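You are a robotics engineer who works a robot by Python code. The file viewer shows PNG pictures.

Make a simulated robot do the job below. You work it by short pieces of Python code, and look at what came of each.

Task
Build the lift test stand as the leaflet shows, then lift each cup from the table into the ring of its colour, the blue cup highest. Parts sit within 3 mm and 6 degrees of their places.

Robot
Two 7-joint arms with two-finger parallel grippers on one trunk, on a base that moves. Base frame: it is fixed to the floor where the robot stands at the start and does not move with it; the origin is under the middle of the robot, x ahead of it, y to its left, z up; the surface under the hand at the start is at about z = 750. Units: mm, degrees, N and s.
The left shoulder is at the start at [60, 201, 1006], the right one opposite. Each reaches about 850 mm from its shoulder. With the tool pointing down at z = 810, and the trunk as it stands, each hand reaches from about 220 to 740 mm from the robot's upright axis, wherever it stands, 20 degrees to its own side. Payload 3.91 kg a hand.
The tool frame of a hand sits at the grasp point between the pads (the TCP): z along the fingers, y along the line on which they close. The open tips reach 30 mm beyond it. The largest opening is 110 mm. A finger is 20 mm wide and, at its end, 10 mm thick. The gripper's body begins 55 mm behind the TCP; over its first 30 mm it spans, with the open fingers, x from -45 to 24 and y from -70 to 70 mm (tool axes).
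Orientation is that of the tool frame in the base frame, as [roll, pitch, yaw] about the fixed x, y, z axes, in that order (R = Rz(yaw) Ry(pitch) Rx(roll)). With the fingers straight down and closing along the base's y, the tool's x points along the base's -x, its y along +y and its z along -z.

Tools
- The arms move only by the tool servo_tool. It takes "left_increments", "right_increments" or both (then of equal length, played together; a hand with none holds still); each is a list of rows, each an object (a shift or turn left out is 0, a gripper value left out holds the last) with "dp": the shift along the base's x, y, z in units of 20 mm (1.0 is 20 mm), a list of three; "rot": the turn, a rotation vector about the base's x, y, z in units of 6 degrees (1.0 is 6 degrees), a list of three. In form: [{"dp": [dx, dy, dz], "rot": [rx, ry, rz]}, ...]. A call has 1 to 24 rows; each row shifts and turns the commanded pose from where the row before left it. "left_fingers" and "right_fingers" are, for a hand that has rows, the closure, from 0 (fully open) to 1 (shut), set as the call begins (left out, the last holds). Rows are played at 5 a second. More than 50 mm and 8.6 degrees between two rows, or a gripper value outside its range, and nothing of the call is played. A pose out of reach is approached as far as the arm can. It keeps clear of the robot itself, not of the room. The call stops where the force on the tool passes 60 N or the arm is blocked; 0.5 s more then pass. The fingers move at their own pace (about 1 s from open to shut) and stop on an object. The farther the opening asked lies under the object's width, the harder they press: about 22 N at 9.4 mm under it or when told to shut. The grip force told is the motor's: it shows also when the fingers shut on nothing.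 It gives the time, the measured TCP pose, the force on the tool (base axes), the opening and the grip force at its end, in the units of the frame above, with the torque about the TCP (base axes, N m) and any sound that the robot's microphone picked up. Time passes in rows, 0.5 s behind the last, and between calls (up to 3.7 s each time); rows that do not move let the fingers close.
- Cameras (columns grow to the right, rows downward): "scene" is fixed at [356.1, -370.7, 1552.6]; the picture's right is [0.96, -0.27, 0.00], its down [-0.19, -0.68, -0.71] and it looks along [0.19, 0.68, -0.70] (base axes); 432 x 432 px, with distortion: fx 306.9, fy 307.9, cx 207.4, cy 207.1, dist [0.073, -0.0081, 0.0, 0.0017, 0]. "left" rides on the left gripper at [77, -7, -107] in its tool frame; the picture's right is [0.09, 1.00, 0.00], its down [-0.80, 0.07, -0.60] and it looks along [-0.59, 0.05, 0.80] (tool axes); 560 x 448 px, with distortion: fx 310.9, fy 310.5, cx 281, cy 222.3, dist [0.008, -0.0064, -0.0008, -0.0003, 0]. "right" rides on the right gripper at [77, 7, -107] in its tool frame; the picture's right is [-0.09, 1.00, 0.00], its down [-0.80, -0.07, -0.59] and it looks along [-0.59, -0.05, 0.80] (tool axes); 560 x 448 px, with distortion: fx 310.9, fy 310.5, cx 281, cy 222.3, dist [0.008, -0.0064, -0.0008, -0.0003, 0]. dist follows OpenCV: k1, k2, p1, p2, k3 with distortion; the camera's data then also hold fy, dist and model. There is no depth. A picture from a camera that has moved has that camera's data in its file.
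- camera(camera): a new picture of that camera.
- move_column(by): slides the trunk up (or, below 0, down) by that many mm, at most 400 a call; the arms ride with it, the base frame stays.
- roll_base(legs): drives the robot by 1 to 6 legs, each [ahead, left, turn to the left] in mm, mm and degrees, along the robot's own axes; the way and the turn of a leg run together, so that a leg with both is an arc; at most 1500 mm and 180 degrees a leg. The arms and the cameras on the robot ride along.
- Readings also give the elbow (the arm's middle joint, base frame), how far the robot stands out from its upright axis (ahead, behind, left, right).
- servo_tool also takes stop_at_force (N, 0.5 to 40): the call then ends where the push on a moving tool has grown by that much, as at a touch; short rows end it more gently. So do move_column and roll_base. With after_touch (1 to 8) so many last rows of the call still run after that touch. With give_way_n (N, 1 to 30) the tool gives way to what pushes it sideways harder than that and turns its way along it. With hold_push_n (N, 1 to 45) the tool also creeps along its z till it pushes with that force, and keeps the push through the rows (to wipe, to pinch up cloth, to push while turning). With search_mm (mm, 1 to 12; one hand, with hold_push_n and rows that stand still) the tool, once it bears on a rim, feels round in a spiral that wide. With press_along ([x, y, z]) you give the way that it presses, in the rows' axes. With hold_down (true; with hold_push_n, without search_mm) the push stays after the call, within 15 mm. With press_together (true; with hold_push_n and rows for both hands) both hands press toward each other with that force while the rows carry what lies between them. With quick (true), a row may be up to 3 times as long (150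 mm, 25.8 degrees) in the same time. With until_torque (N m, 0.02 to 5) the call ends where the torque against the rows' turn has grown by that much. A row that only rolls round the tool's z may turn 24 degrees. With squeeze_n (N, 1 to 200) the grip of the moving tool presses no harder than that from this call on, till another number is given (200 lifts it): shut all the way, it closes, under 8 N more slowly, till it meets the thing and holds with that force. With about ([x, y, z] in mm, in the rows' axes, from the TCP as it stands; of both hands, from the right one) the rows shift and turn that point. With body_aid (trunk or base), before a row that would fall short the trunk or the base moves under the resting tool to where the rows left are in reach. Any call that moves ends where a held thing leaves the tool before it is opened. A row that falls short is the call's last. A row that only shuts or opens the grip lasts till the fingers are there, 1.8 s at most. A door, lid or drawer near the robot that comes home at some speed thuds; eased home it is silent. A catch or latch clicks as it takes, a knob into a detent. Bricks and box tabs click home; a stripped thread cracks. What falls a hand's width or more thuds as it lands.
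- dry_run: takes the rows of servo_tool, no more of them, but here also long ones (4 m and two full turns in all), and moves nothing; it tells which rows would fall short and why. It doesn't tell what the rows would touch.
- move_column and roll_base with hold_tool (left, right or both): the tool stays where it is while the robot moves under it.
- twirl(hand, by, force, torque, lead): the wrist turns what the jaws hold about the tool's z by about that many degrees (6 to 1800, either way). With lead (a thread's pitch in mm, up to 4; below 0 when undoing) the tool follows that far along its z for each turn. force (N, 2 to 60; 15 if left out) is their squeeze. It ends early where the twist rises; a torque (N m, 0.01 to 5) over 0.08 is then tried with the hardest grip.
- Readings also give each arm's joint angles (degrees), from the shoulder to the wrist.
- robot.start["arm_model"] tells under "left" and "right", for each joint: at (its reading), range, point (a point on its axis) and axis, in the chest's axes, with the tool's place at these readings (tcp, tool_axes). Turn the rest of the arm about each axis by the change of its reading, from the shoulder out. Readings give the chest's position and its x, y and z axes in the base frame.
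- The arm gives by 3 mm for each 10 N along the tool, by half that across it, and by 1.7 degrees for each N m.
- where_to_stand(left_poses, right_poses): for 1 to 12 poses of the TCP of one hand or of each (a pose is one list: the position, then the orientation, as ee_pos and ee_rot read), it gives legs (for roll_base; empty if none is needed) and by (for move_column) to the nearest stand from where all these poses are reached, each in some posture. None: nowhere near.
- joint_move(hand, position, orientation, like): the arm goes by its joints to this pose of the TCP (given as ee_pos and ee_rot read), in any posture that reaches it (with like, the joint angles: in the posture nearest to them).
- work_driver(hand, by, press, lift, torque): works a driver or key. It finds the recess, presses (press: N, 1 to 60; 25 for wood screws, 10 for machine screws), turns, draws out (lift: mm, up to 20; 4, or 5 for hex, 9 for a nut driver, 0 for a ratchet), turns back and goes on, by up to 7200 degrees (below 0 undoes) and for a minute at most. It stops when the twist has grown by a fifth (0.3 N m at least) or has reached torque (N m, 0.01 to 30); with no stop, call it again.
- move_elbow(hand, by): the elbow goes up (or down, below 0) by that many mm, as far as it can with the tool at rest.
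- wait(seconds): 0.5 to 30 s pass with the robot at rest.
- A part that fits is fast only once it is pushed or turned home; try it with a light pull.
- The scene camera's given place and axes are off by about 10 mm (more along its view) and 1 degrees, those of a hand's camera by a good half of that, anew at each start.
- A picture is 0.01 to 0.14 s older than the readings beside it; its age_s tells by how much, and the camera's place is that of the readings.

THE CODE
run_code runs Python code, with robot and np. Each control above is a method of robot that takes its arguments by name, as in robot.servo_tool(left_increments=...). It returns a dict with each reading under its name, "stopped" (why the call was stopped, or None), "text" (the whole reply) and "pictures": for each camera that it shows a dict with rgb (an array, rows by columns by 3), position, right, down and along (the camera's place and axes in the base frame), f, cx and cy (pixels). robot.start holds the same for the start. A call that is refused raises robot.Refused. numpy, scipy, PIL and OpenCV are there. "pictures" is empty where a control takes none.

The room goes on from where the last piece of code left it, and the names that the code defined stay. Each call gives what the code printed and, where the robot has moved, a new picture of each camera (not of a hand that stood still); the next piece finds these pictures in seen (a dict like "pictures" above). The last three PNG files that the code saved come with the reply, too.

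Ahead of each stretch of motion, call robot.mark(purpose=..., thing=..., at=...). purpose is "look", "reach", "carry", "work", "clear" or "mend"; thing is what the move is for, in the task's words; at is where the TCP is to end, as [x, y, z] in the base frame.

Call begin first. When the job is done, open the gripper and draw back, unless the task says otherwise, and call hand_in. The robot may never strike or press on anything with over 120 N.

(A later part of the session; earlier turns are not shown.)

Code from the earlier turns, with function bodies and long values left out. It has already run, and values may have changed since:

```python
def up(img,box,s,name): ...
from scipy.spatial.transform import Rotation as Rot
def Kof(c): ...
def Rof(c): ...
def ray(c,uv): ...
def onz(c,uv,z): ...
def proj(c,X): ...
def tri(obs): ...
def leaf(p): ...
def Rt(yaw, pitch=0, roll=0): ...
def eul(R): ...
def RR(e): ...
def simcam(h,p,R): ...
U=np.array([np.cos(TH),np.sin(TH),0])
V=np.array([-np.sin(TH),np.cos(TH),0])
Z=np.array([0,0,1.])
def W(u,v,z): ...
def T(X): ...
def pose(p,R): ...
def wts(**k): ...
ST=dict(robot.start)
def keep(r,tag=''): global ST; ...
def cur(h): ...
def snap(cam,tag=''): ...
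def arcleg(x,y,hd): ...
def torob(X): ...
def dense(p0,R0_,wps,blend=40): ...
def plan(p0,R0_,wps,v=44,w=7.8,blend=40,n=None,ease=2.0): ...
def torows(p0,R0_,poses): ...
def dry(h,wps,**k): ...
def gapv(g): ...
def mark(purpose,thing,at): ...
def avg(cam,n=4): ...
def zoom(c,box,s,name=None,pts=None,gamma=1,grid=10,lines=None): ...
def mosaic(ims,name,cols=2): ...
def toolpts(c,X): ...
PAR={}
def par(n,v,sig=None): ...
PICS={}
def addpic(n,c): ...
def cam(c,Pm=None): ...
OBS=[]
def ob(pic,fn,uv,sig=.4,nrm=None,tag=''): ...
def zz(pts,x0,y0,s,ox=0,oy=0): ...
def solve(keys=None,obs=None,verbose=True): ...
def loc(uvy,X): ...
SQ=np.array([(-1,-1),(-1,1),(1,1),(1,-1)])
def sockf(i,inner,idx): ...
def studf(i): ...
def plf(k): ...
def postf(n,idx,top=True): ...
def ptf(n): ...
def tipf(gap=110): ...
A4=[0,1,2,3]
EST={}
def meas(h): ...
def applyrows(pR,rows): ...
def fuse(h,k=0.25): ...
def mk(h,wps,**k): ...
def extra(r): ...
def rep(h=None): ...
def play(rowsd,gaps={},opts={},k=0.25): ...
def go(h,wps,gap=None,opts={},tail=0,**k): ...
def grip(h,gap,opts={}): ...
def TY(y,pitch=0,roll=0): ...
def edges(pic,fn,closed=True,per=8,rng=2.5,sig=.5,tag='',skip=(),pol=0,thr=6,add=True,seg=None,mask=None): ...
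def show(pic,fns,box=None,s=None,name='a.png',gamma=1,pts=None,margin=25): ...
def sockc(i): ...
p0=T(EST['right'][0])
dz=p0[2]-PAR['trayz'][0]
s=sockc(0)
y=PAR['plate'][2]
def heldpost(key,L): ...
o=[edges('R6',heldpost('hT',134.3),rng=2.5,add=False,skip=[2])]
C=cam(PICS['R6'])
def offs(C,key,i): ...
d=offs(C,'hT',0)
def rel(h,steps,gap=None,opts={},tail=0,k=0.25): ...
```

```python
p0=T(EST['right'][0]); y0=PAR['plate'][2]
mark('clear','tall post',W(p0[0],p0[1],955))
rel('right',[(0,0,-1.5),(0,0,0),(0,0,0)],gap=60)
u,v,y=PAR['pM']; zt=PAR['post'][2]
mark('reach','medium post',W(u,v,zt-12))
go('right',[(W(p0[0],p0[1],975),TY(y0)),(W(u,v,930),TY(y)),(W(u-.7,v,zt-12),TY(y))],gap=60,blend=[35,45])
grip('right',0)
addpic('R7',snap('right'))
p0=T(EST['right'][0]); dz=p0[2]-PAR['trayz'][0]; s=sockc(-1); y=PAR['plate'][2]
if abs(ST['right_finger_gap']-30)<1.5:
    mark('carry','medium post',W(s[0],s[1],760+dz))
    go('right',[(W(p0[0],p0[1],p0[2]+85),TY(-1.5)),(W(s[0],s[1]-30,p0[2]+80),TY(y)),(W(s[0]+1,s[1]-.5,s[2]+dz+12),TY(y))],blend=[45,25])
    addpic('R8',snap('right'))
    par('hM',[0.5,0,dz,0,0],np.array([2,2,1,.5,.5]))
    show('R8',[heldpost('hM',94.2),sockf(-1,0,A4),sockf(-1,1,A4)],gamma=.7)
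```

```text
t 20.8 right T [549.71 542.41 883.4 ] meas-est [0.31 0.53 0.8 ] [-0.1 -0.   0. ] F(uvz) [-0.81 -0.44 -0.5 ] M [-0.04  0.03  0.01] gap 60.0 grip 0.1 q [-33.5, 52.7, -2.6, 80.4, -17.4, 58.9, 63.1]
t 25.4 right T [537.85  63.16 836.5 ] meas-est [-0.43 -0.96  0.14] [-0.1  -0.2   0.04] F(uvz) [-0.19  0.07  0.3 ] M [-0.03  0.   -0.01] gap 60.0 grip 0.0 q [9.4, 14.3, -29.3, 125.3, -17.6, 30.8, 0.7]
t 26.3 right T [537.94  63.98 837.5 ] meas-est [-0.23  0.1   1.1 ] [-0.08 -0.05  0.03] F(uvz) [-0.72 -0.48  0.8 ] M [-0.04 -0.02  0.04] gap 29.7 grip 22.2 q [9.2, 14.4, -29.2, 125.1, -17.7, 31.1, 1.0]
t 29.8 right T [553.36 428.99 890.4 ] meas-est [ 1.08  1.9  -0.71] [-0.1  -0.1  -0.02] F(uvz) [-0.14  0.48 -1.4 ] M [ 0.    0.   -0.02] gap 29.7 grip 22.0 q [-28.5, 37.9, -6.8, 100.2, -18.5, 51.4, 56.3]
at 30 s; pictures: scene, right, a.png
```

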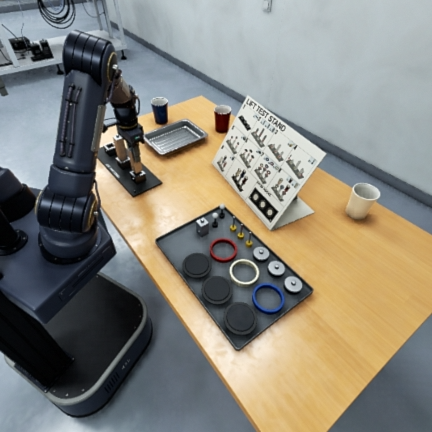

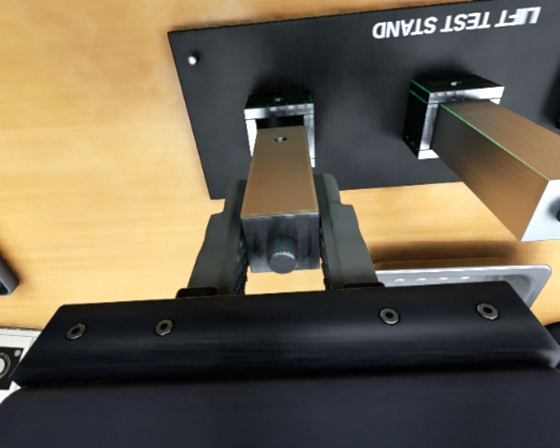

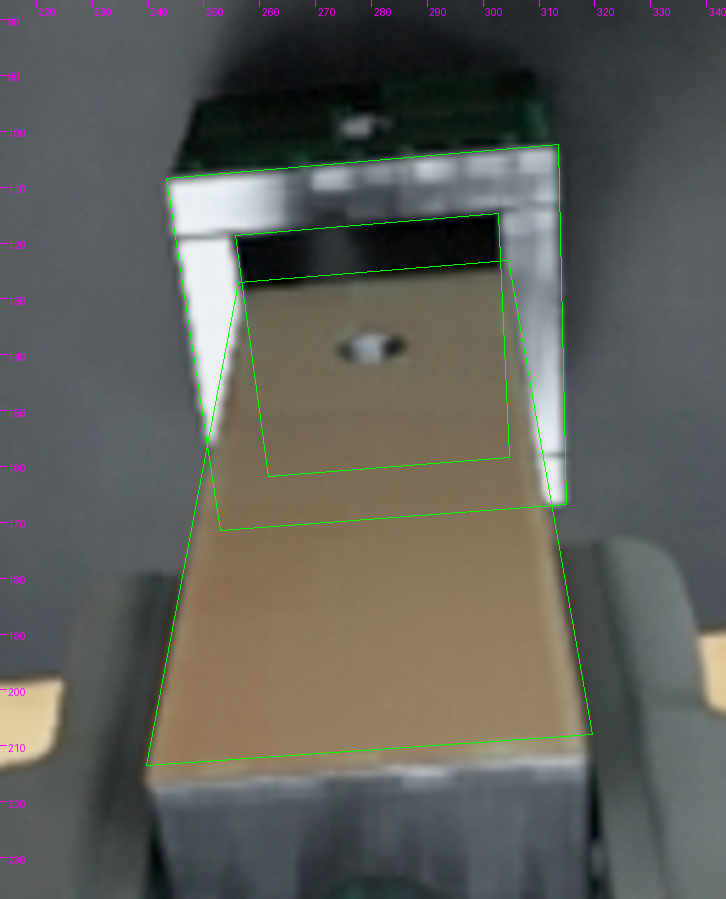

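```python
def localfit(pic,fns,iters=2,rng=2.5):
    """fit only this picture's pose to the known static model; fns = list of (fn,skip)"""
    for it in range(iters):
        o=[edges(pic,f,skip=sk,add=False,rng=rng) for f,sk in fns]; o=[a for a in o if len(a['uv'])]
        solve(['n_'+pic],o,verbose=False)
    print('n_'+pic,PAR['n_'+pic]); return o
OBS+=localfit('R8',[(sockf(-1,0,A4),[2]),(sockf(-1,1,A4),[1,2,3]),(sockf(0,0,A4),[1,2])])
par('hM',[-0.5,0,dz+.5,0,0],np.array([2,2,1,.5,.5]))
for it in range(2):
    o=[edges('R8',heldpost('hM',94.2),rng=2.5,add=False,skip=[2])]
    o.append(dict(pic='R8',fn=lambda P_,c:heldpost('hM',94.2)(P_,c)[2:],uv=zz([(588,760),(147,788)],213.7,76.8,5.6),sig=1.2,nrm=None,tag='top'))
    solve(['hM'],o)
C=cam(PICS['R8']); d=offs(C,'hM',-1); print('hand',T(C['p']),'est',T(EST['right'][0]))
show('R8',[heldpost('hM',94.2),sockf(-1,0,A4),sockf(-1,1,A4),sockf(0,0,A4),studf(-1)],gamma=.7,s=4)
```

```text
n_R8 [ 0.04  0.12 -0.12 -0.04 -0.01  0.08]
hM [-0.6   0.17 82.57 -0.37  0.37] +- [0.25 0.2  0.63 0.18 0.21]
rms []
hM [-0.67  0.21 82.72 -0.4   0.4 ] +- [0.25 0.2  0.62 0.18 0.22]
rms []
bottom [554.21 428.55 807.01] socket [551.28 427.59 796.85] move [ -2.92  -0.96 -10.16]
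hand [553.46 428.48 889.74] est [552.55 427.57 890.93]
at 30 s; pictures: a.png
```

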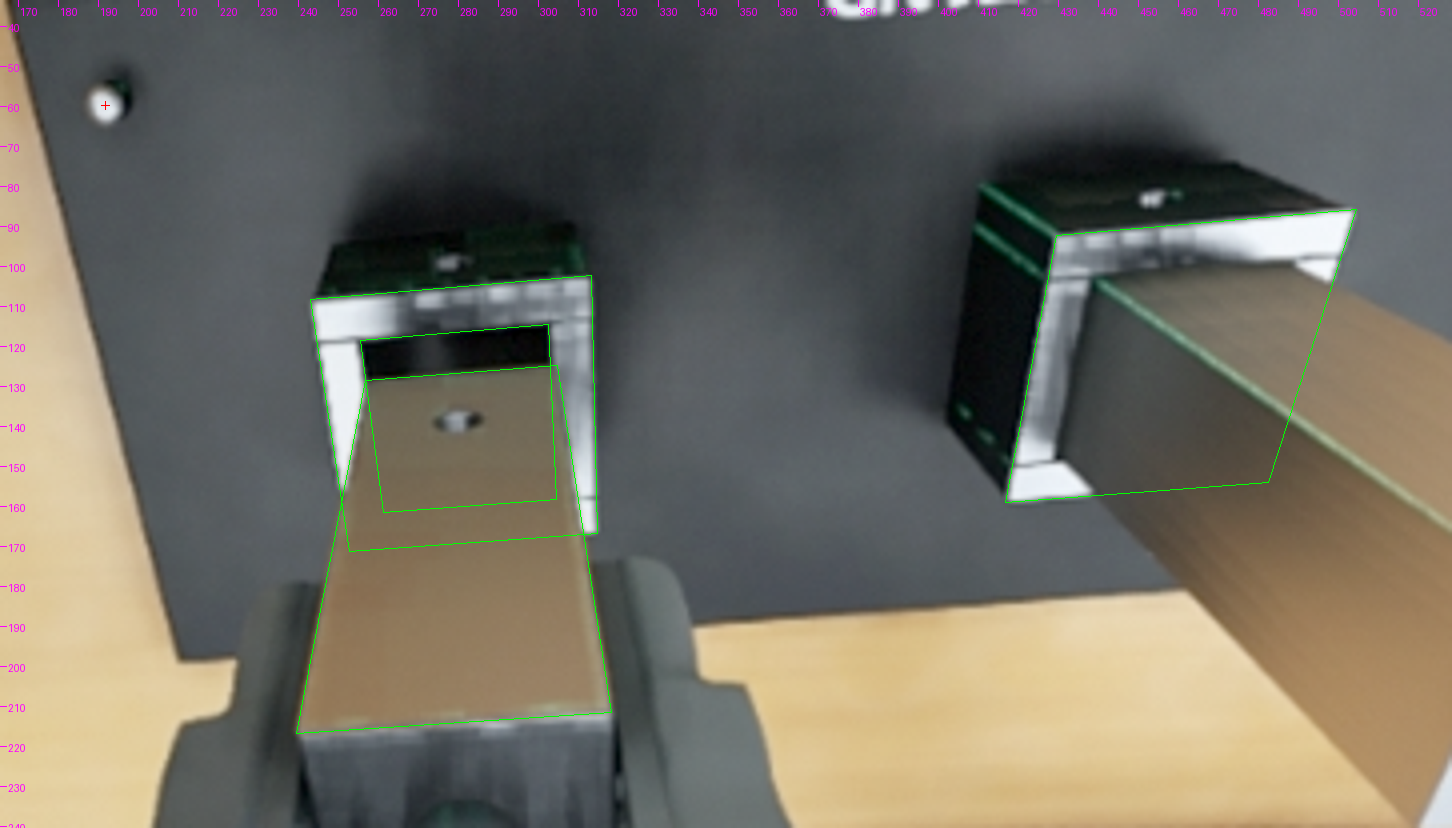

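```python
EST['right']=(C['p'],EST['right'][1])
mark('carry','medium post',W(550.6,427.5,842.5))
rel('right',[(d[0],d[1],-2),(0,0,-3),(0,0,-4),(0,0,-4)]+[(0,0,-5)]*6+[(0,0,-2.5),(0,0,-1.5),(0,0,-1),(0,0,-1),(0,0,-1)],opts={'stop_at_force':6})
```

```text
["stopped in row 6 (right hand): the force on the tool changed by as much as was asked; the commanded pose now lies on the row's line, as far along as the tool got"]
STOP stopped in row 6 (right hand): the force on the tool changed by as much as was asked; the commanded pose now lies on the row's line, as far along as the tool got
t 31.5 right T [549.57 425.19 878.9 ] meas-est [-0.96 -2.33 39.16] [ 0.12  0.03 -0.11] F(uvz) [-0.49  0.4  -2.  ] M [ 0.09 -0.02  0.  ] gap 29.7 grip 21.7 q [-28.4, 38.6, -7.1, 101.6, -18.7, 49.1, 56.6]
at 31 s; pictures: scene, right
```

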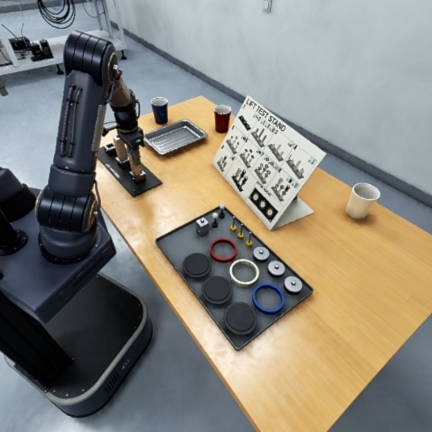

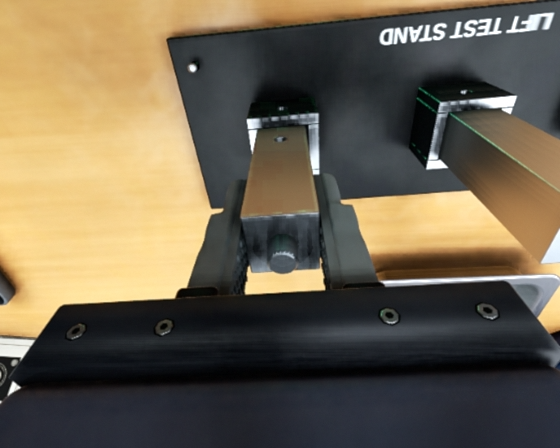

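```python
addpic('R9',snap('right'))
OBS+=localfit('R9',[(sockf(-1,0,A4),[2]),(sockf(0,0,A4),[1,2])])
for it in range(2):
    o=[edges('R9',heldpost('hM',94.2),rng=2.5,add=False,skip=[2])]
    o.append(dict(pic='R9',fn=lambda P_,c:heldpost('hM',94.2)(P_,c)[2:],uv=zz([(588,760),(147,788)],213.7,76.8,5.6),sig=1.2,nrm=None,tag='top'))
    solve(['hM'],o)
C=cam(PICS['R9']); d=offs(C,'hM',-1); print('hand',T(C['p']),'est',T(EST['right'][0]))
mosaic([show('R9',[heldpost('hM',94.2),sockf(-1,0,A4),sockf(-1,1,A4)],gamma=.7,s=8,box=(235,90,330,190),name=None),zoom(PICS['R9'],(235,90,330,190),8)],'a.png')
```

```text
n_R9 [ 0.33  0.97 -0.1  -0.01 -0.02  0.03]
hM [-0.54  0.47 82.03 -0.57  0.24] +- [0.27 0.24 0.66 0.21 0.22]
rms []
hM [-0.55  0.47 82.03 -0.57  0.24] +- [0.27 0.24 0.66 0.21 0.22]
rms []
bottom [551.05 426.6  796.79] socket [551.28 427.59 796.85] move [0.24 0.99 0.06]
hand [550.43 426.12 878.82] est [549.57 425.19 878.9 ]
at 31 s; pictures: a.png
```

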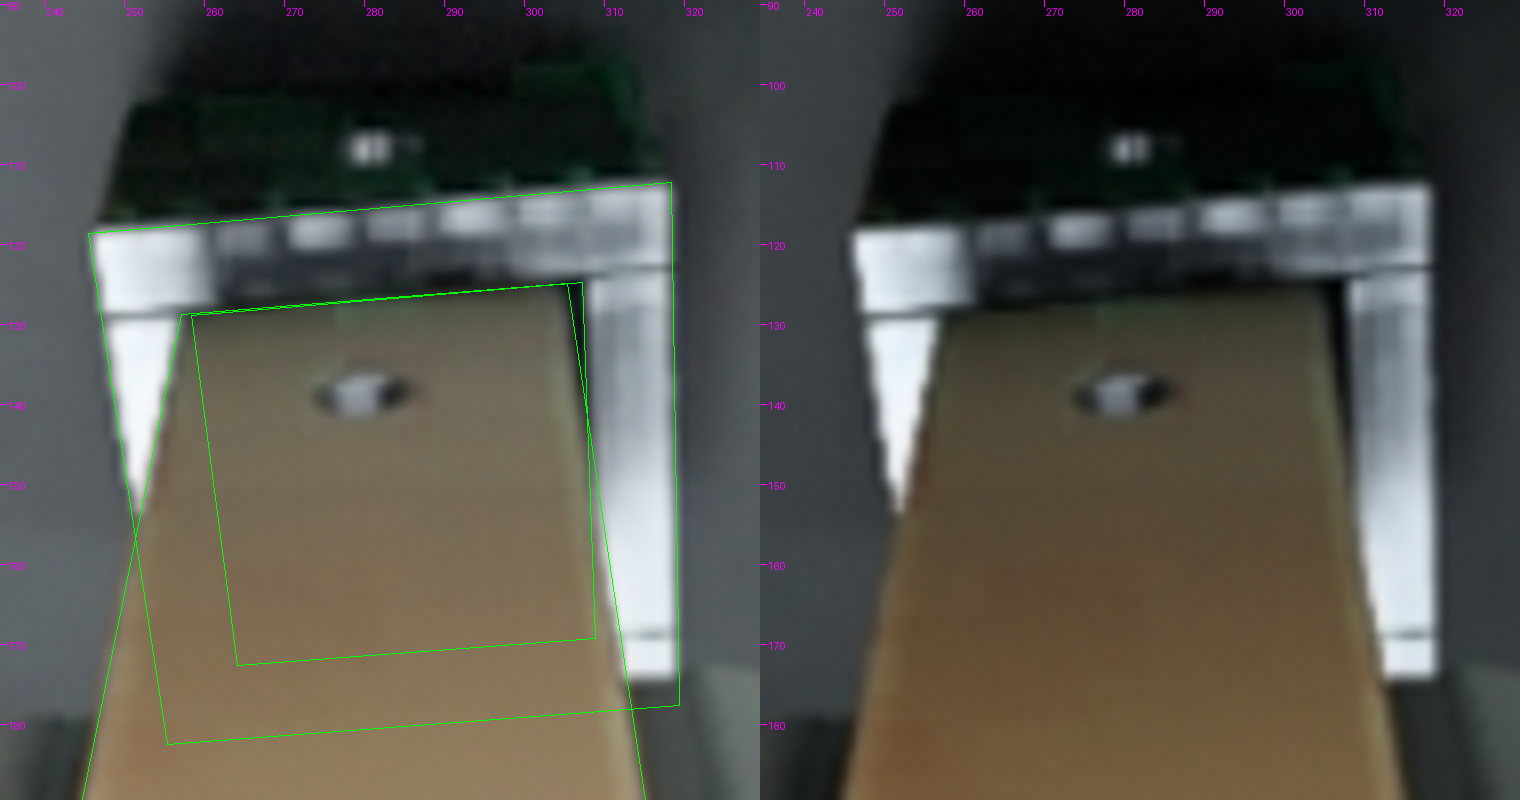

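```python
EST['right']=(C['p'],EST['right'][1])
mark('carry','medium post',W(550.6,427.5,842.5))
rel('right',[(0,1.3,0.7),(0,0,-1.5),(0,0,-3),(0,0,-4)]+[(0,0,-5)]*5+[(0,0,-2.5),(0,0,-1.5),(0,0,-1),(0,0,-1),(0,0,-1)],opts={'stop_at_force':6})
```

```text
["stopped in row 14 (right hand): the force on the tool changed by as much as was asked; the commanded pose now lies on the row's line, as far along as the tool got"]
STOP stopped in row 14 (right hand): the force on the tool changed by as much as was asked; the commanded pose now lies on the row's line, as far along as the tool got
t 34.8 right T [549.44 425.98 843.4 ] meas-est [-0.98 -1.44  4.38] [-0.1 -0.1 -0. ] F(uvz) [-0.07 -1.04 -1.5 ] M [-0.   -0.01  0.03] gap 29.7 grip 22.2 q [-27.6, 43.1, -8.0, 102.6, -19.5, 43.7, 57.3]
at 35 s; pictures: scene, right
```

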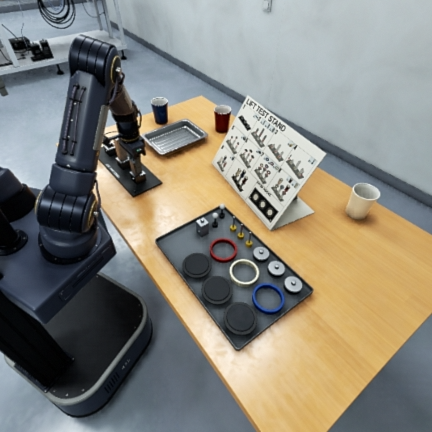

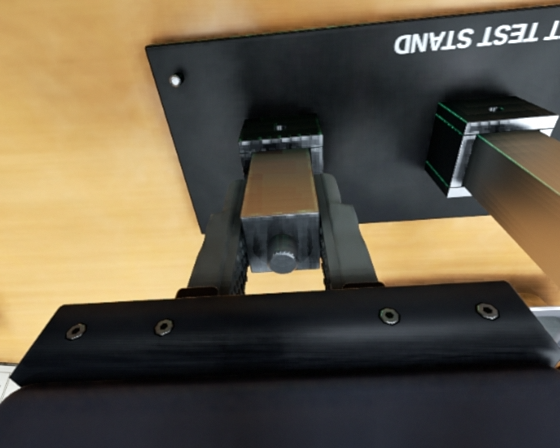

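```python
addpic('R10',snap('right')); OBS+=localfit('R10',[(sockf(-1,0,A4),[2]),(sockf(0,0,A4),[1,2])]); C=cam(PICS['R10']); print(T(C['p']))
EST['right']=((C['p']+EST['right'][0])/2,EST['right'][1])
p0=T(EST['right'][0]); y0=PAR['plate'][2]
mark('clear','medium post',W(p0[0],p0[1],915))
rel('right',[(0,0,-1),(0,0,0),(0,0,0)],gap=60)
u,v,y=PAR['pS']; zt=PAR['post'][3]
mark('reach','short post',W(u,v,zt+14.5))
go('right',[(W(p0[0],p0[1],930),TY(y0)),(W(u,v,905),TY(y)),(W(u,v,zt+14.5),TY(y))],gap=60,blend=[30,40])
addpic('R11',snap('right'))
grip('right',0)
p0=T(EST['right'][0]); dz=p0[2]-PAR['trayz'][0]; s=sockc(1); y=PAR['plate'][2]
if abs(ST['right_finger_gap']-30)<1.5:
    mark('carry','short post',W(s[0],s[1],760+dz))
    go('right',[(W(p0[0],p0[1],p0[2]+85),TY(-1.5)),(W(625,590,p0[2]+85),TY(y)),(W(s[0],s[1],p0[2]+80),TY(y)),(W(s[0],s[1],s[2]+dz+9),TY(y))],blend=[40,50,15])
    addpic('R12',snap('right'))
    par('hS',[0,0,dz,0,0],np.array([2,2,1,.5,.5]))
    show('R12',[heldpost('hS',54.4),sockf(1,0,A4),sockf(1,1,A4)],gamma=.7)
```

```text
n_R10 [ 0.33  1.16  0.81  0.02 -0.04  0.03]
[550.04 426.72 843.98]
t 35.4 right T [550.57 427.27 843.5 ] meas-est [0.83 0.92 0.81] [-0.1 -0.   0.1] F(uvz) [ 0.25 -0.2  -0.2 ] M [-0.04 -0.02 -0.08] gap 59.9 grip 0.0 q [-27.6, 43.2, -8.0, 102.5, -19.5, 43.7, 57.3]
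t 39.4 right T [594.95  64.35 823.9 ] meas-est [0.82 1.43 0.74] [ 0.01  0.2  -0.12] F(uvz) [-0.61 -0.2  -0.1 ] M [0.   0.04 0.01] gap 59.9 grip 0.1 q [14.8, 22.6, -22.8, 114.1, -13.8, 34.0, -0.7]
t 40.6 right T [594.75  64.65 823.8 ] meas-est [0.41 1.37 0.45] [ 0.1   0.15 -0.09] F(uvz) [0.24 1.19 1.1 ] M [0.09 0.02 0.  ] gap 29.6 grip 22.3 q [14.9, 22.6, -22.7, 114.1, -13.7, 34.1, -0.8]
t 45.6 right T [547.65 659.17 874.3 ] meas-est [ 2.07  1.15 -0.69] [-0.2  -0.01  0.28] F(uvz) [ 0.76  0.03 -1.7 ] M [-0.01 -0.03 -0.02] gap 29.6 grip 22.0 q [-40.5, 71.6, -5.9, 49.6, -10.6, 71.9, 62.8]
at 46 s; pictures: scene, right, a.png
```

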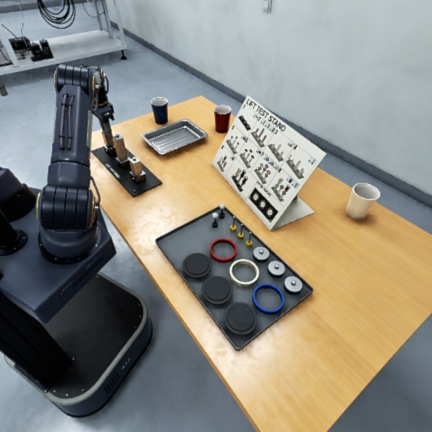

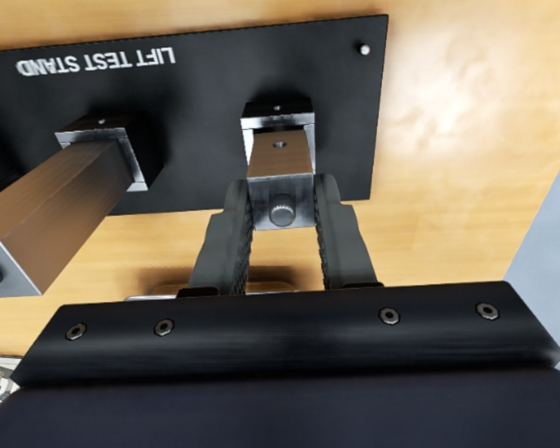

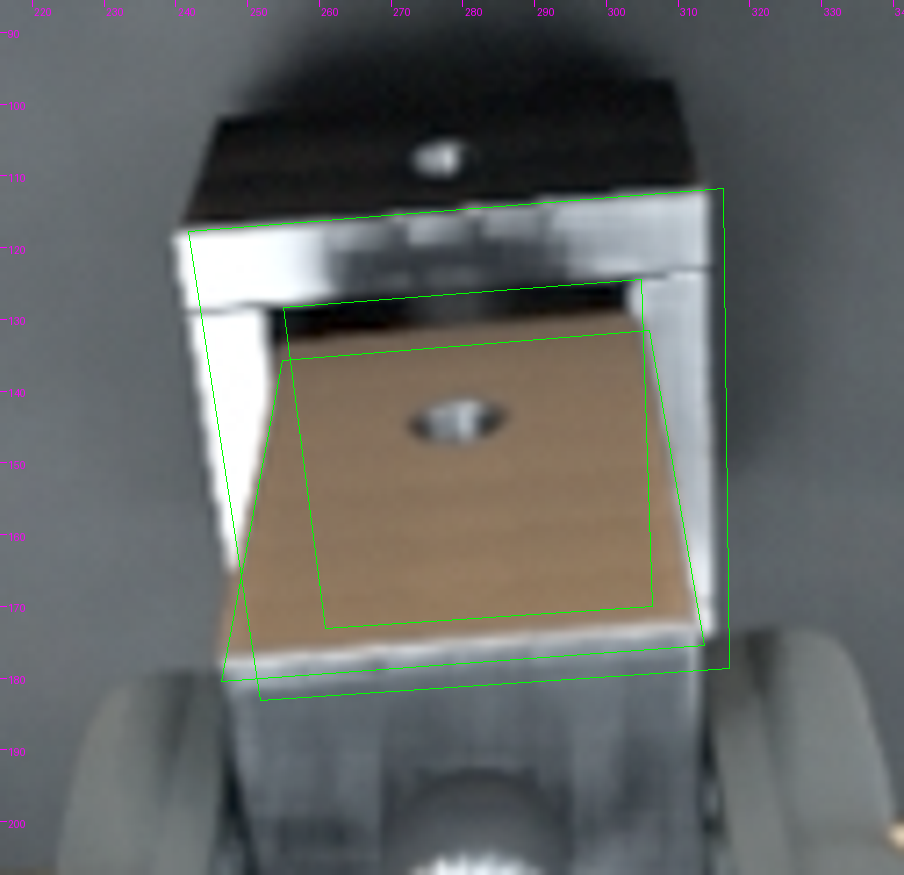

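```python
OBS+=localfit('R12',[(sockf(1,0,A4),[2]),(sockf(1,1,A4),[1,2,3]),(sockf(0,0,A4),[2,3])],rng=3,iters=3)
par('hS',[1,0,dz+.5,0,0],np.array([2,2,1,.5,.5]))
for it in range(2):
    o=[edges('R12',heldpost('hS',54.4),rng=2.5,add=False,skip=[2])]
    o.append(dict(pic='R12',fn=lambda P_,c:heldpost('hS',54.4)(P_,c)[2:],uv=zz([(697,628),(219,664)],216,86,7.17),sig=1.2,nrm=None,tag='top'))
    solve(['hS'],o)
C=cam(PICS['R12']); d=offs(C,'hS',1); print('hand',T(C['p']),'est',T(EST['right'][0]), 'rot',T(np.degrees(Rot.from_matrix(C['R']@TY(PAR['plate'][2]).T).as_rotvec())))
show('R12',[heldpost('hS',54.4),sockf(1,0,A4),sockf(1,1,A4),sockf(0,0,A4),studf(1)],gamma=.7,s=4)
```

```text
n_R12 [-0.33  1.23  0.22  0.05  0.   -0.02]
hS [ 1.34 -0.32 69.52  0.19  0.11] +- [0.29 0.18 0.72 0.31 0.33]
rms []
hS [ 1.44 -0.34 69.24  0.13  0.04] +- [0.29 0.18 0.74 0.31 0.33]
rms []
bottom [545.39 659.36 805.69] socket [545.59 658.02 796.85] move [ 0.2  -1.34 -8.84]
hand [546.89 659.96 874.93] est [546.1  658.31 874.82] rot [-0.18  0.06  0.23]
at 46 s; pictures: a.png
```

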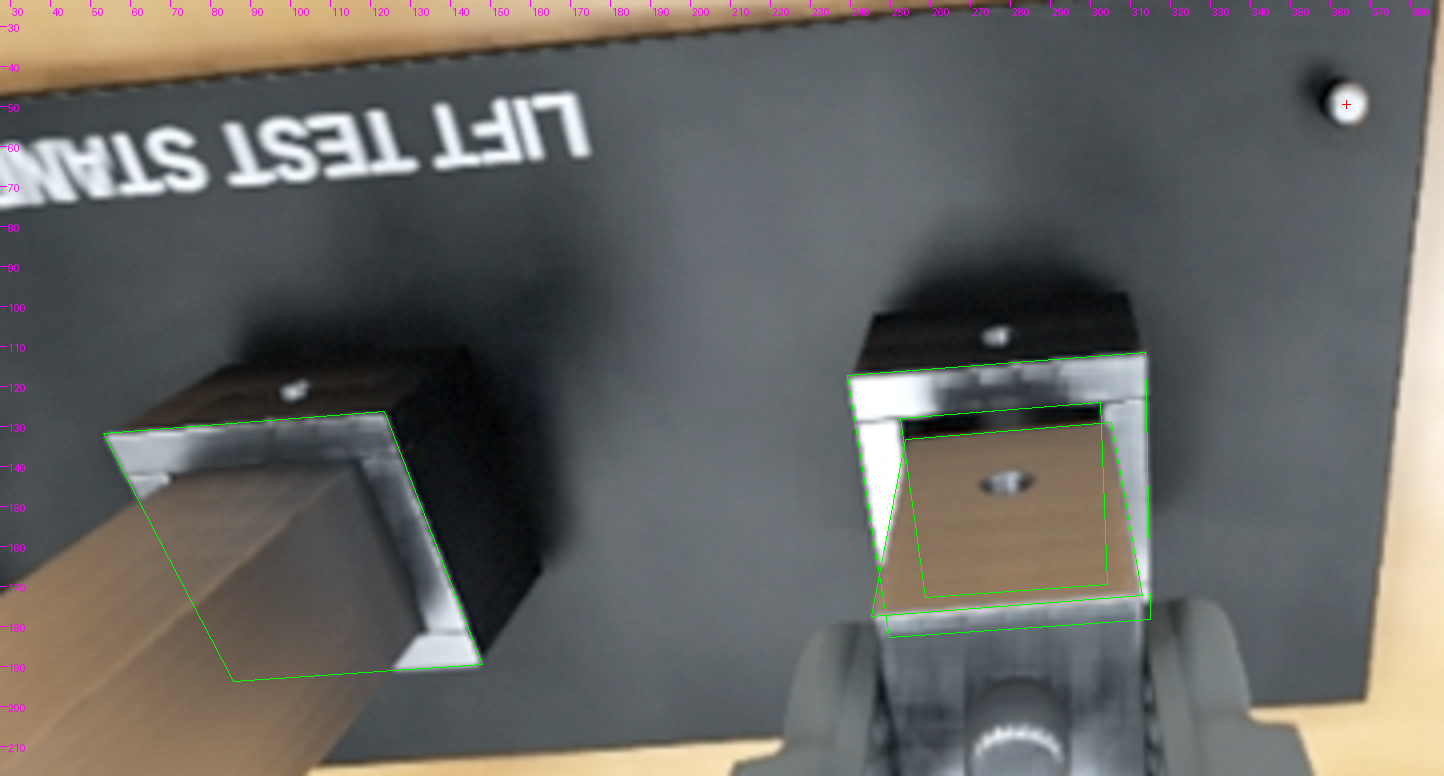

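```python
EST['right']=(C['p'],EST['right'][1])
mark('carry','short post',W(547,658.5,829))
rel('right',[(0.1,-0.9,-3.5),(0,0,-3)])
addpic('R13',snap('right'))
OBS+=localfit('R13',[(sockf(1,0,A4),[2]),(sockf(0,0,A4),[2,3])],rng=3,iters=3)
C=cam(PICS['R13']); d=offs(C,'hS',1); EST['right']=(C['p'],EST['right'][1])
if np.abs(d[:2]).max()<2:
    rel('right',[(d[0]*.8,d[1]*.8,-1),(0,0,-2),(0,0,-3),(0,0,-4)]+[(0,0,-5)]*5+[(0,0,-2.5),(0,0,-1.5),(0,0,-1),(0,0,-1),(0,0,-1)],opts={'stop_at_force':6})
```

```text
t 46.2 right T [547.68 658.09 868.3 ] meas-est [ 0.68 -0.97 -0.13] [-0.15 -0.    0.21] F(uvz) [-0.4  -0.49 -0.9 ] M [-0.02  0.02  0.01] gap 29.6 grip 21.8 q [-40.4, 71.9, -6.0, 50.0, -10.7, 71.1, 62.9]
n_R13 [ 0.24  0.99  1.41 -0.   -0.06  0.06]
bottom [545.43 657.41 799.74] socket [545.59 658.02 796.85] move [ 0.16  0.61 -2.89]
["stopped in row 14 (right hand): the force on the tool changed by as much as was asked; the commanded pose now lies on the row's line, as far along as the tool got"]
STOP stopped in row 14 (right hand): the force on the tool changed by as much as was asked; the commanded pose now lies on the row's line, as far along as the tool got
t 49.6 right T [547.62 658.22 830.9 ] meas-est [ 0.6  -0.42  3.92] [-0.02  0.1   0.06] F(uvz) [ 1.51 -0.25  1.4 ] M [-0.01 -0.03  0.03] gap 29.6 grip 22.0 q [-39.5, 74.6, -6.2, 51.6, -10.7, 66.4, 63.0]
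at 50 s; pictures: scene, right
```

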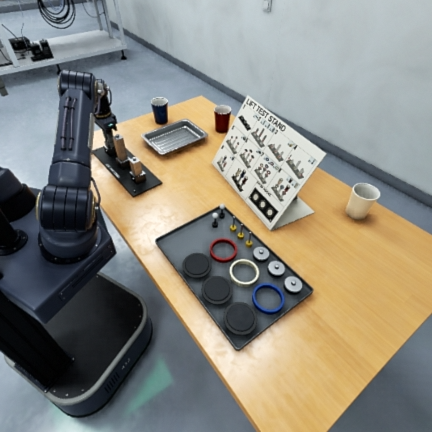

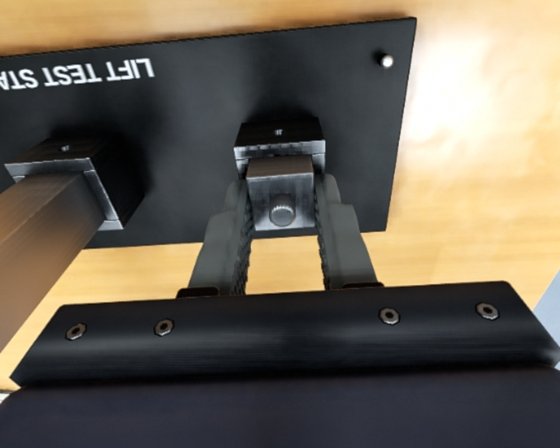

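```python
addpic('R14',snap('right')); OBS+=localfit('R14',[(sockf(1,0,A4),[2]),(sockf(0,0,A4),[2,3])],rng=3,iters=3)
mosaic([zoom(PICS['R11'],(100,150,380,300),4.5),zoom(PICS['R7'],(100,150,380,300),4.5)],'a.png',1)
mosaic([zoom(PICS['R4'],(205,225,335,305),8),zoom(PICS['R1'],(50,190,180,270),8)],'b.png',1)
mosaic([zoom(PICS['R14'],(230,105,330,185),8,gamma=.6),zoom(PICS['R14'],(10,120,110,200),8,gamma=.6),zoom(PICS['R10'],(230,105,330,185),8,gamma=.6),zoom(PICS['R10'],(440,80,540,160),8,gamma=.6)],'c.png',2)
```

```text
n_R14 [ 0.19  0.57 -0.32  0.02  0.02  0.04]
at 50 s; pictures: a.png, b.png, c.png
```

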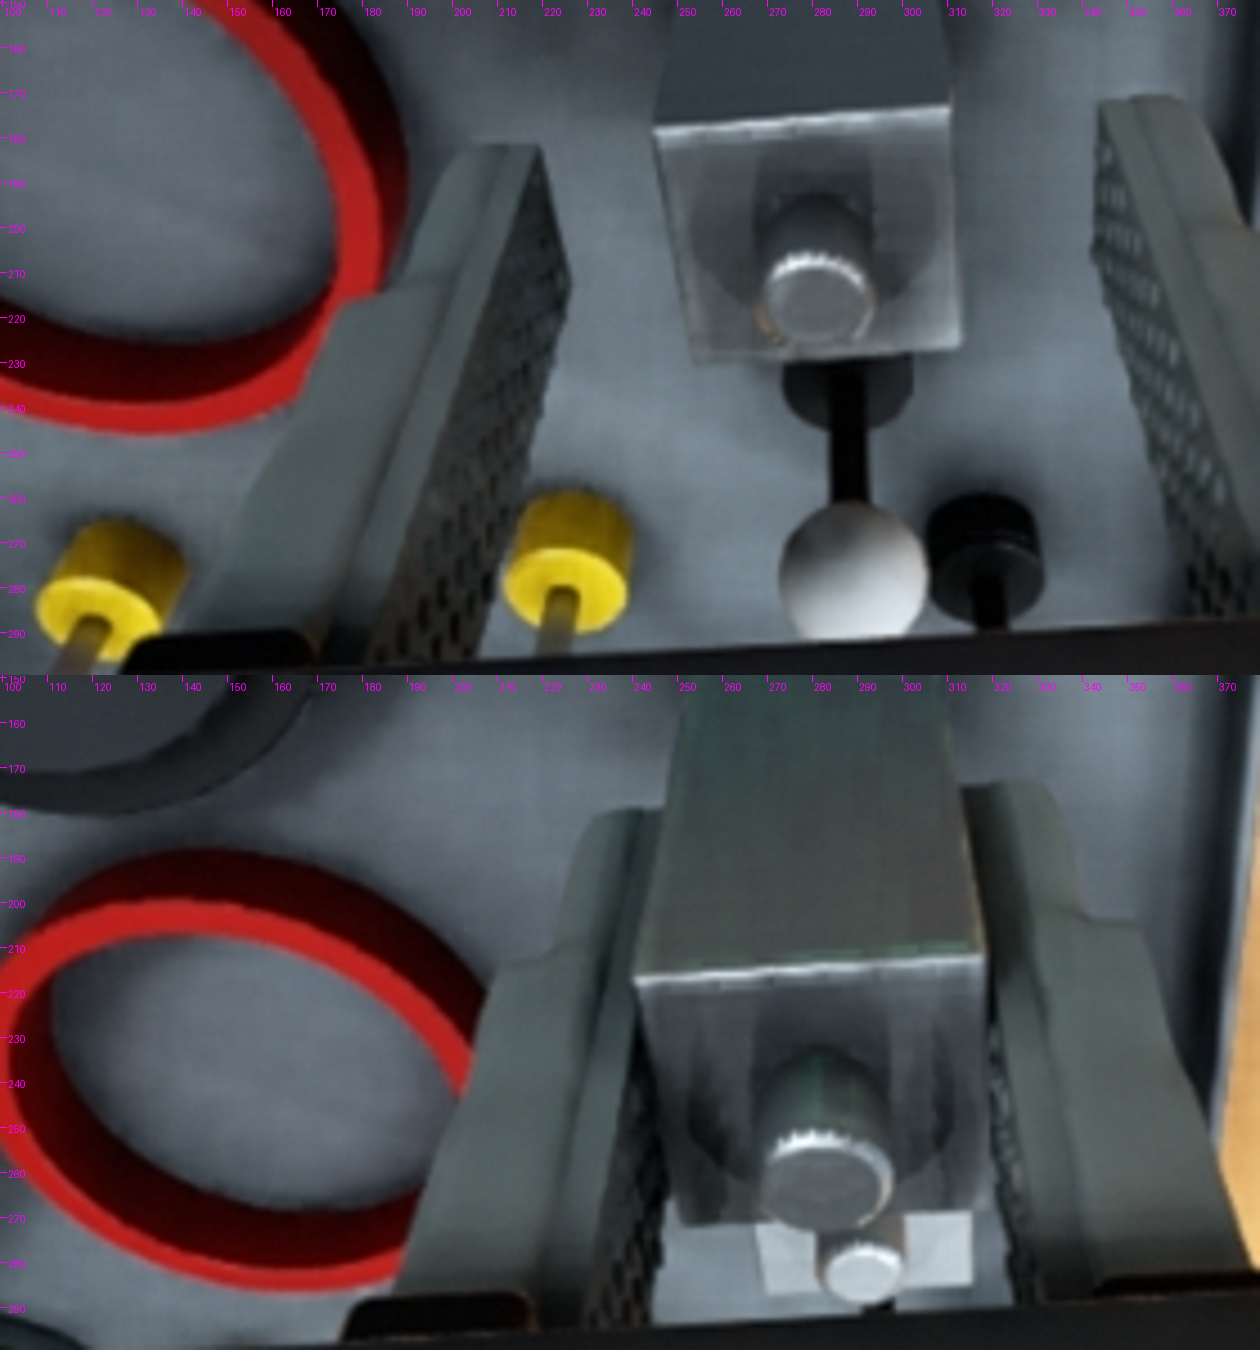

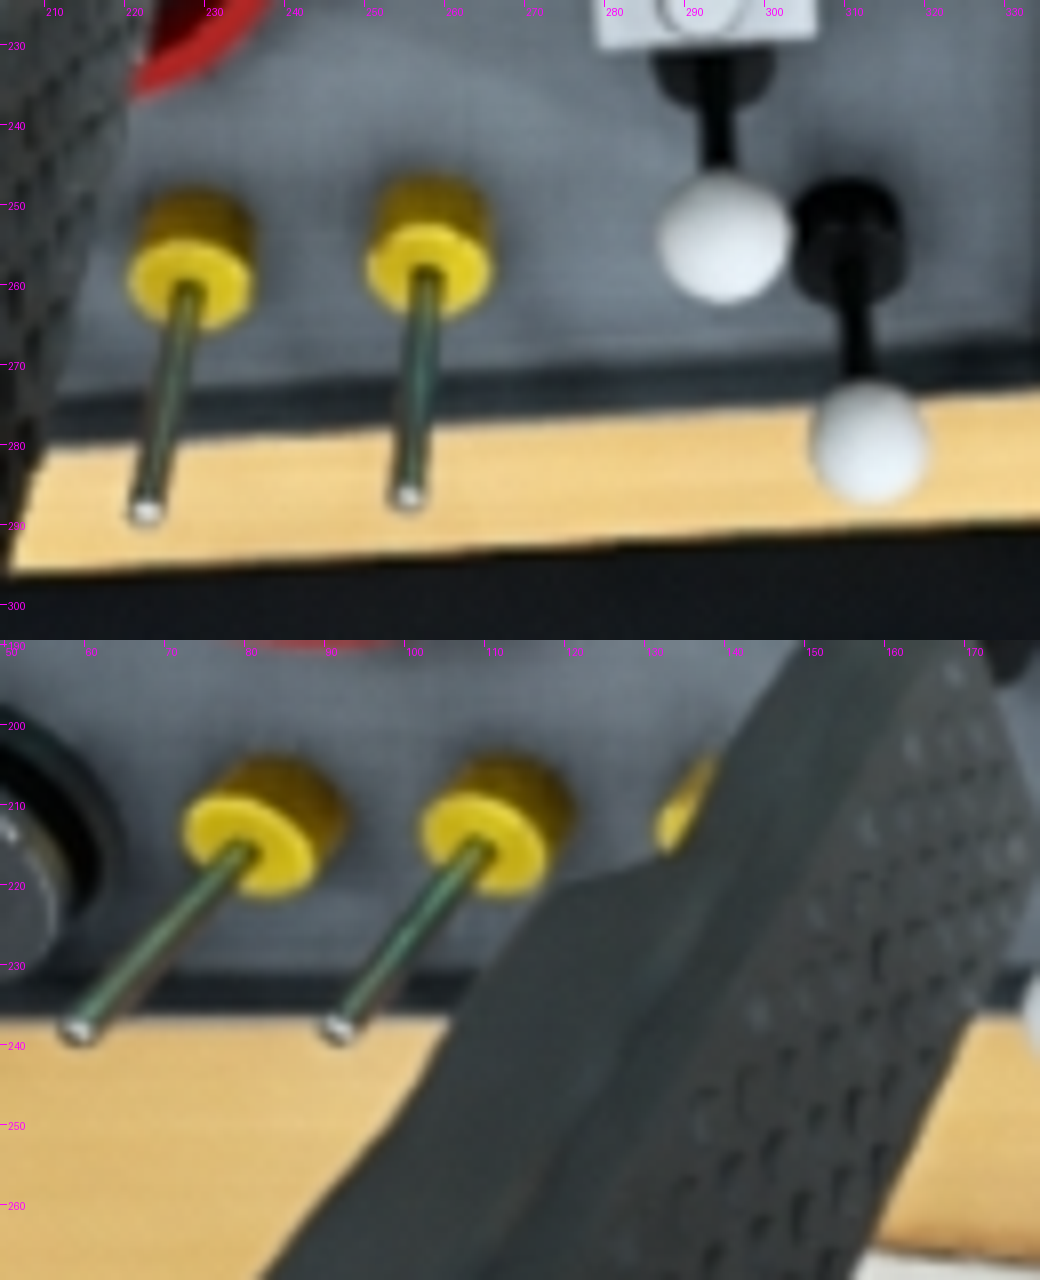

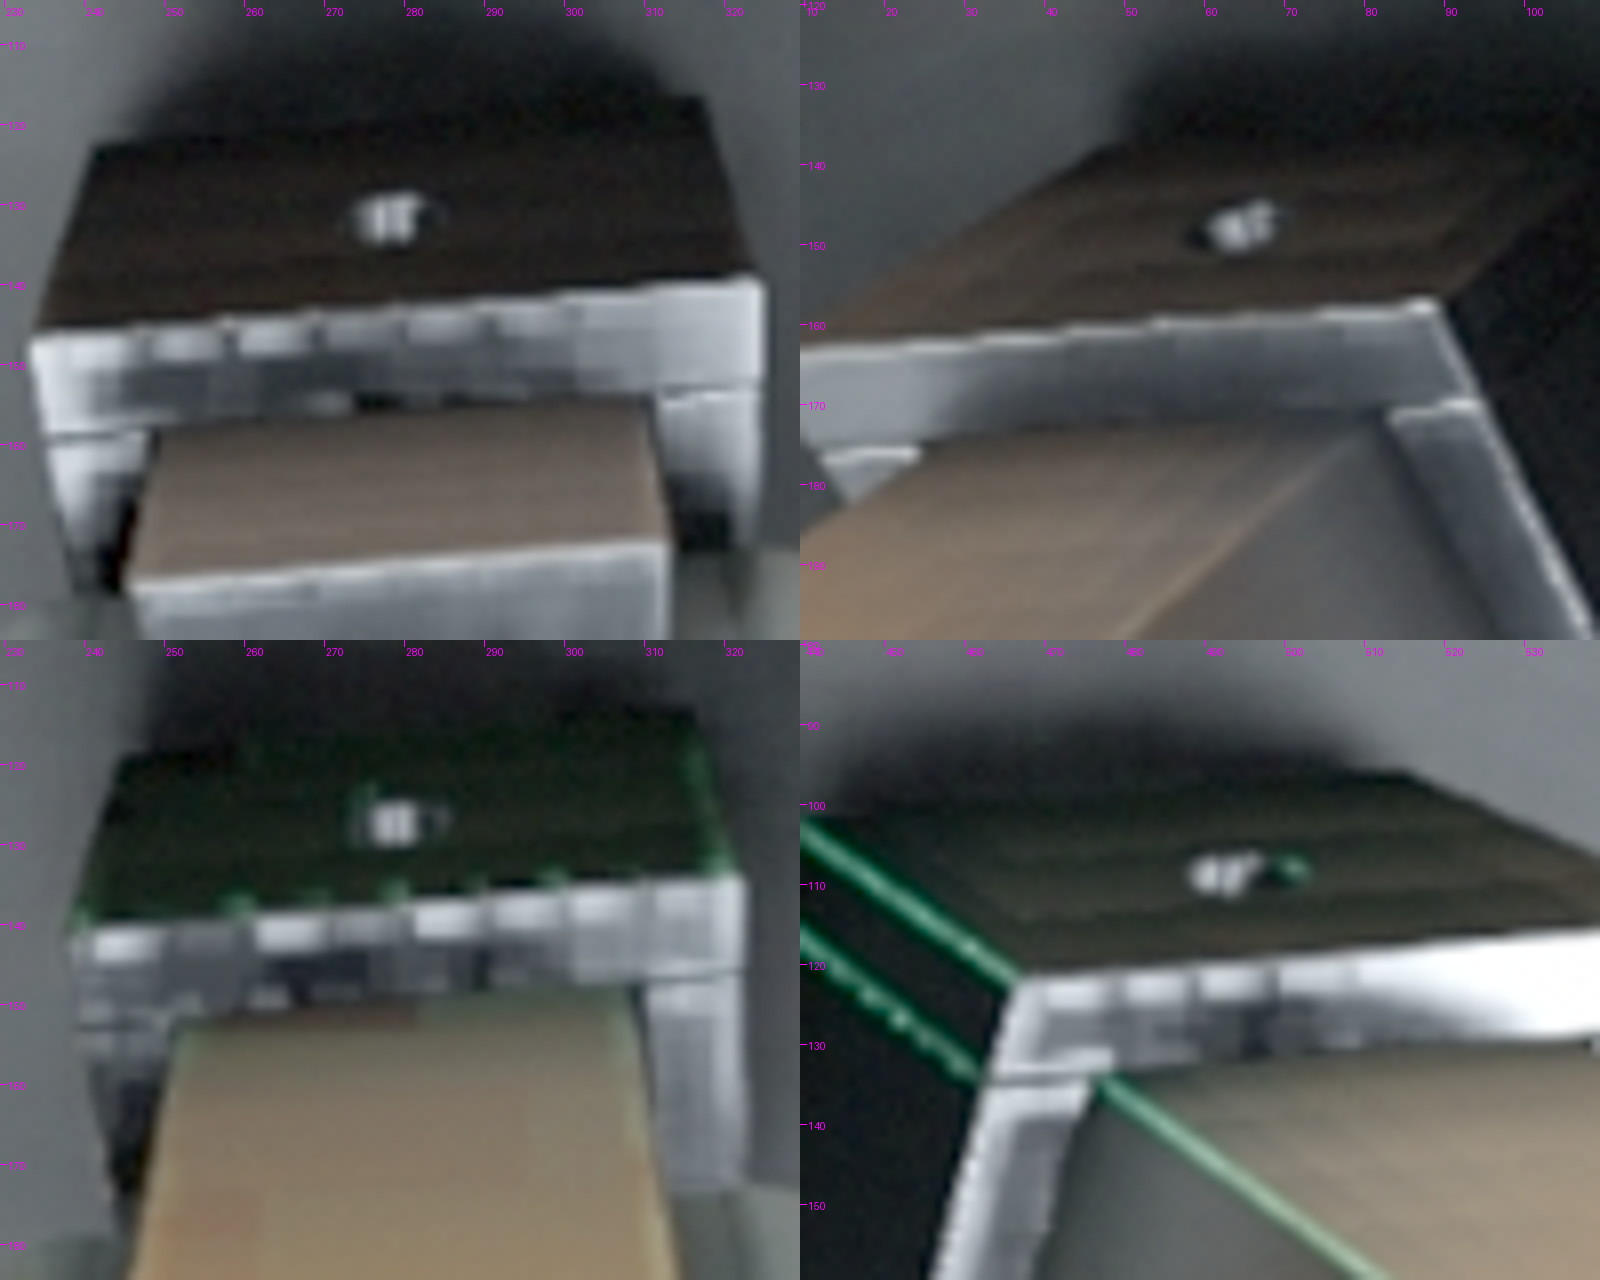

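```python
par('p1',[690,20]);par('p2',[690,-16]);par('p3',[690,-52]);par('pinz',[768,816,9]);par('holez',[780])
def circ(cu,cv,z,r,n=24,a0=0,a1=360):
    a=np.radians(np.linspace(a0,a1,n,endpoint=(a1-a0<360))); return np.outer(cu+r*np.cos(a),U)+np.outer(cv+r*np.sin(a),V)+z*Z
def pinf(n,k): return lambda P_,c:[W(*P_[n],P_['pinz'][k])]
def pinhead(n): return lambda P_,c:circ(*P_[n],P_['pinz'][0],P_['pinz'][2])
def holef(i): return lambda P_,c: loc(P_['plate'],[(-P_['sock'][1],i*P_['sock'][0],P_['holez'][0])])
def sockb(i,idx): return lambda P_,c: loc(P_['plate'],[(SQ[k,0]*P_['sock'][1],SQ[k,1]*P_['sock'][1]+i*P_['sock'][0],P_['pl'][2]) for k in idx])
ob('R14',holef(1),zz([(396,218)],230,105,8));ob('R10',holef(-1),zz([(399,822)],230,105,8,0,640))
ob('R14',holef(0),zz([(1242,226)],10,120,8,800),.7);ob('R10',holef(0),zz([(1247,872)],440,80,8,800,640),.7)
ob('R14',sockb(1,[0,1]),zz([(92,146),(706,96)],230,105,8),.6);ob('R10',sockb(-1,[0,1]),zz([(117,755),(695,708)],230,105,8,0,640),.6)
ob('R4',pinf('p1',0),zz([(429,272)],205,225,8));ob('R4',pinf('p1',1),zz([(409,496)],205,225,8));ob('R4',pinf('p2',0),zz([(191,286)],205,225,8));ob('R4',pinf('p2',1),zz([(147,511)],205,225,8))
ob('R1',pinf('p3',0),zz([(249,845)],50,190,8,0,640));ob('R1',pinf('p3',1),zz([(78,1029)],50,190,8,0,640));ob('R1',pinf('p2',0),zz([(485,844)],50,190,8,0,640));ob('R1',pinf('p2',1),zz([(339,1029)],50,190,8,0,640))
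ob('R11',pinf('p1',0),zz([(565,591)],100,150,4.5));ob('R11',pinf('p3',0),zz([(98,619)],100,150,4.5))
ob('R0',pinf('p3',0),zz([(750,714)],150,0,3),.6);ob('R0',pinf('p3',1),zz([(786,793)],150,0,3),.6)
ob('L0',pinf('p1',0),zz([(677,683)],0,90,4),.8);ob('L0',pinf('p2',0),zz([(594,699)],0,90,4),.8);ob('L0',pinf('p3',0),zz([(517,712)],0,90,4),.8)
ob('R4',ptf('b2'),zz([(869,444)],205,225,8));ob('R11',ptf('b1'),zz([(853,576)],100,150,4.5))
ob('R11',postf('S',[0,1,2,3]),zz([(653,130),(952,107),(963,347),(691,365)],100,150,4.5),.6)
import time; t0=time.time(); solve(verbose=False)
edges('R11',pinhead('p1'),per=1,rng=2,tag='head');edges('R4',pinhead('p1'),per=1,rng=2,tag='head')
solve(); print(time.time()-t0)
show('R11',[pinhead('p1'),pinhead('p3'),lambda P_,c:circ(*P_['p1'],P_['trayz'][0],P_['pinz'][2]),lambda P_,c:circ(*P_['p1'],P_['pinz'][0],2.5),lambda P_,c:circ(*P_['b2'][:2],P_['trayz'][0],9),lambda P_,c:circ(*P_['b2'][:2],P_['trayz'][0]+12,9)],box=(195,245,345,300),s=9)
```

```text
he_left [ 5.68 -2.27 -0.15  0.24  0.31 -0.24] +- [0.38 1.25 1.63 0.13 0.12 0.08]
he_right [-0.91 -2.   -2.77  0.39 -0.12 -0.25] +- [0.24 1.23 1.62 0.1  0.07 0.05]
he_scene [ 0.  0. -0. -0. -0.  0.] +- [10. 10. 20.  1.  1.  1.]
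plate [547.91 542.16   1.39] +- [0.38 0.32 0.06]
sock [115.23  22.03  15.22 796.23] +- [0.2  0.05 0.06 2.06]
stud [-48.17 170.2  768.97] +- [0.22 0.31 2.12]
pl [ 64.63 184.81 760.23] +- [0.32 0.41 2.13]
tip [ 9.37 26.72] +- [0.09 2.01]
trayz [754.77] +- [2.04]
pT [483.44  65.46  -1.44] +- [0.45 0.44 0.3 ]
pM [538.17  64.14  -1.39] +- [0.53 0.43 0.38]
pS [593.02  62.93  -1.57] +- [0.63 0.44 0.31]
post [ 14.71 888.86 848.65 809.04] +- [0.06 2.02 2.01 2.03]
b1 [644.77  61.74 806.63] +- [1.03 0.49 2.14]
b2 [689.46  80.63 807.25] +- [1.02 0.53 2.12]
hT [  1.    -0.   122.42   0.    -0.  ] +- [2.  2.  1.  0.5 0.5]
hM [-0.5  -0.   82.76 -0.    0.  ] +- [2.  2.  1.  0.5 0.5]
hS [ 1.    0.   69.64  0.    0.  ] +- [2.  2.  1.  0.5 0.5]
p1 [681.51  10.78] +- [1.05 0.61]
p2 [680.4  -29.08] +- [1.01 0.72]
p3 [679.27 -69.22] +- [1.02 0.82]
pinz [769.31 818.53 202.32] +- [2.13 2.1  0.91]
holez [780.5] +- [2.09]
rms [('R10', '', 1.5), ('R14', '', 0.9), ('R10', '', 0.8), ('R0', '', 1.7)]
38.91129207611084
at 50 s; pictures: a.png
```

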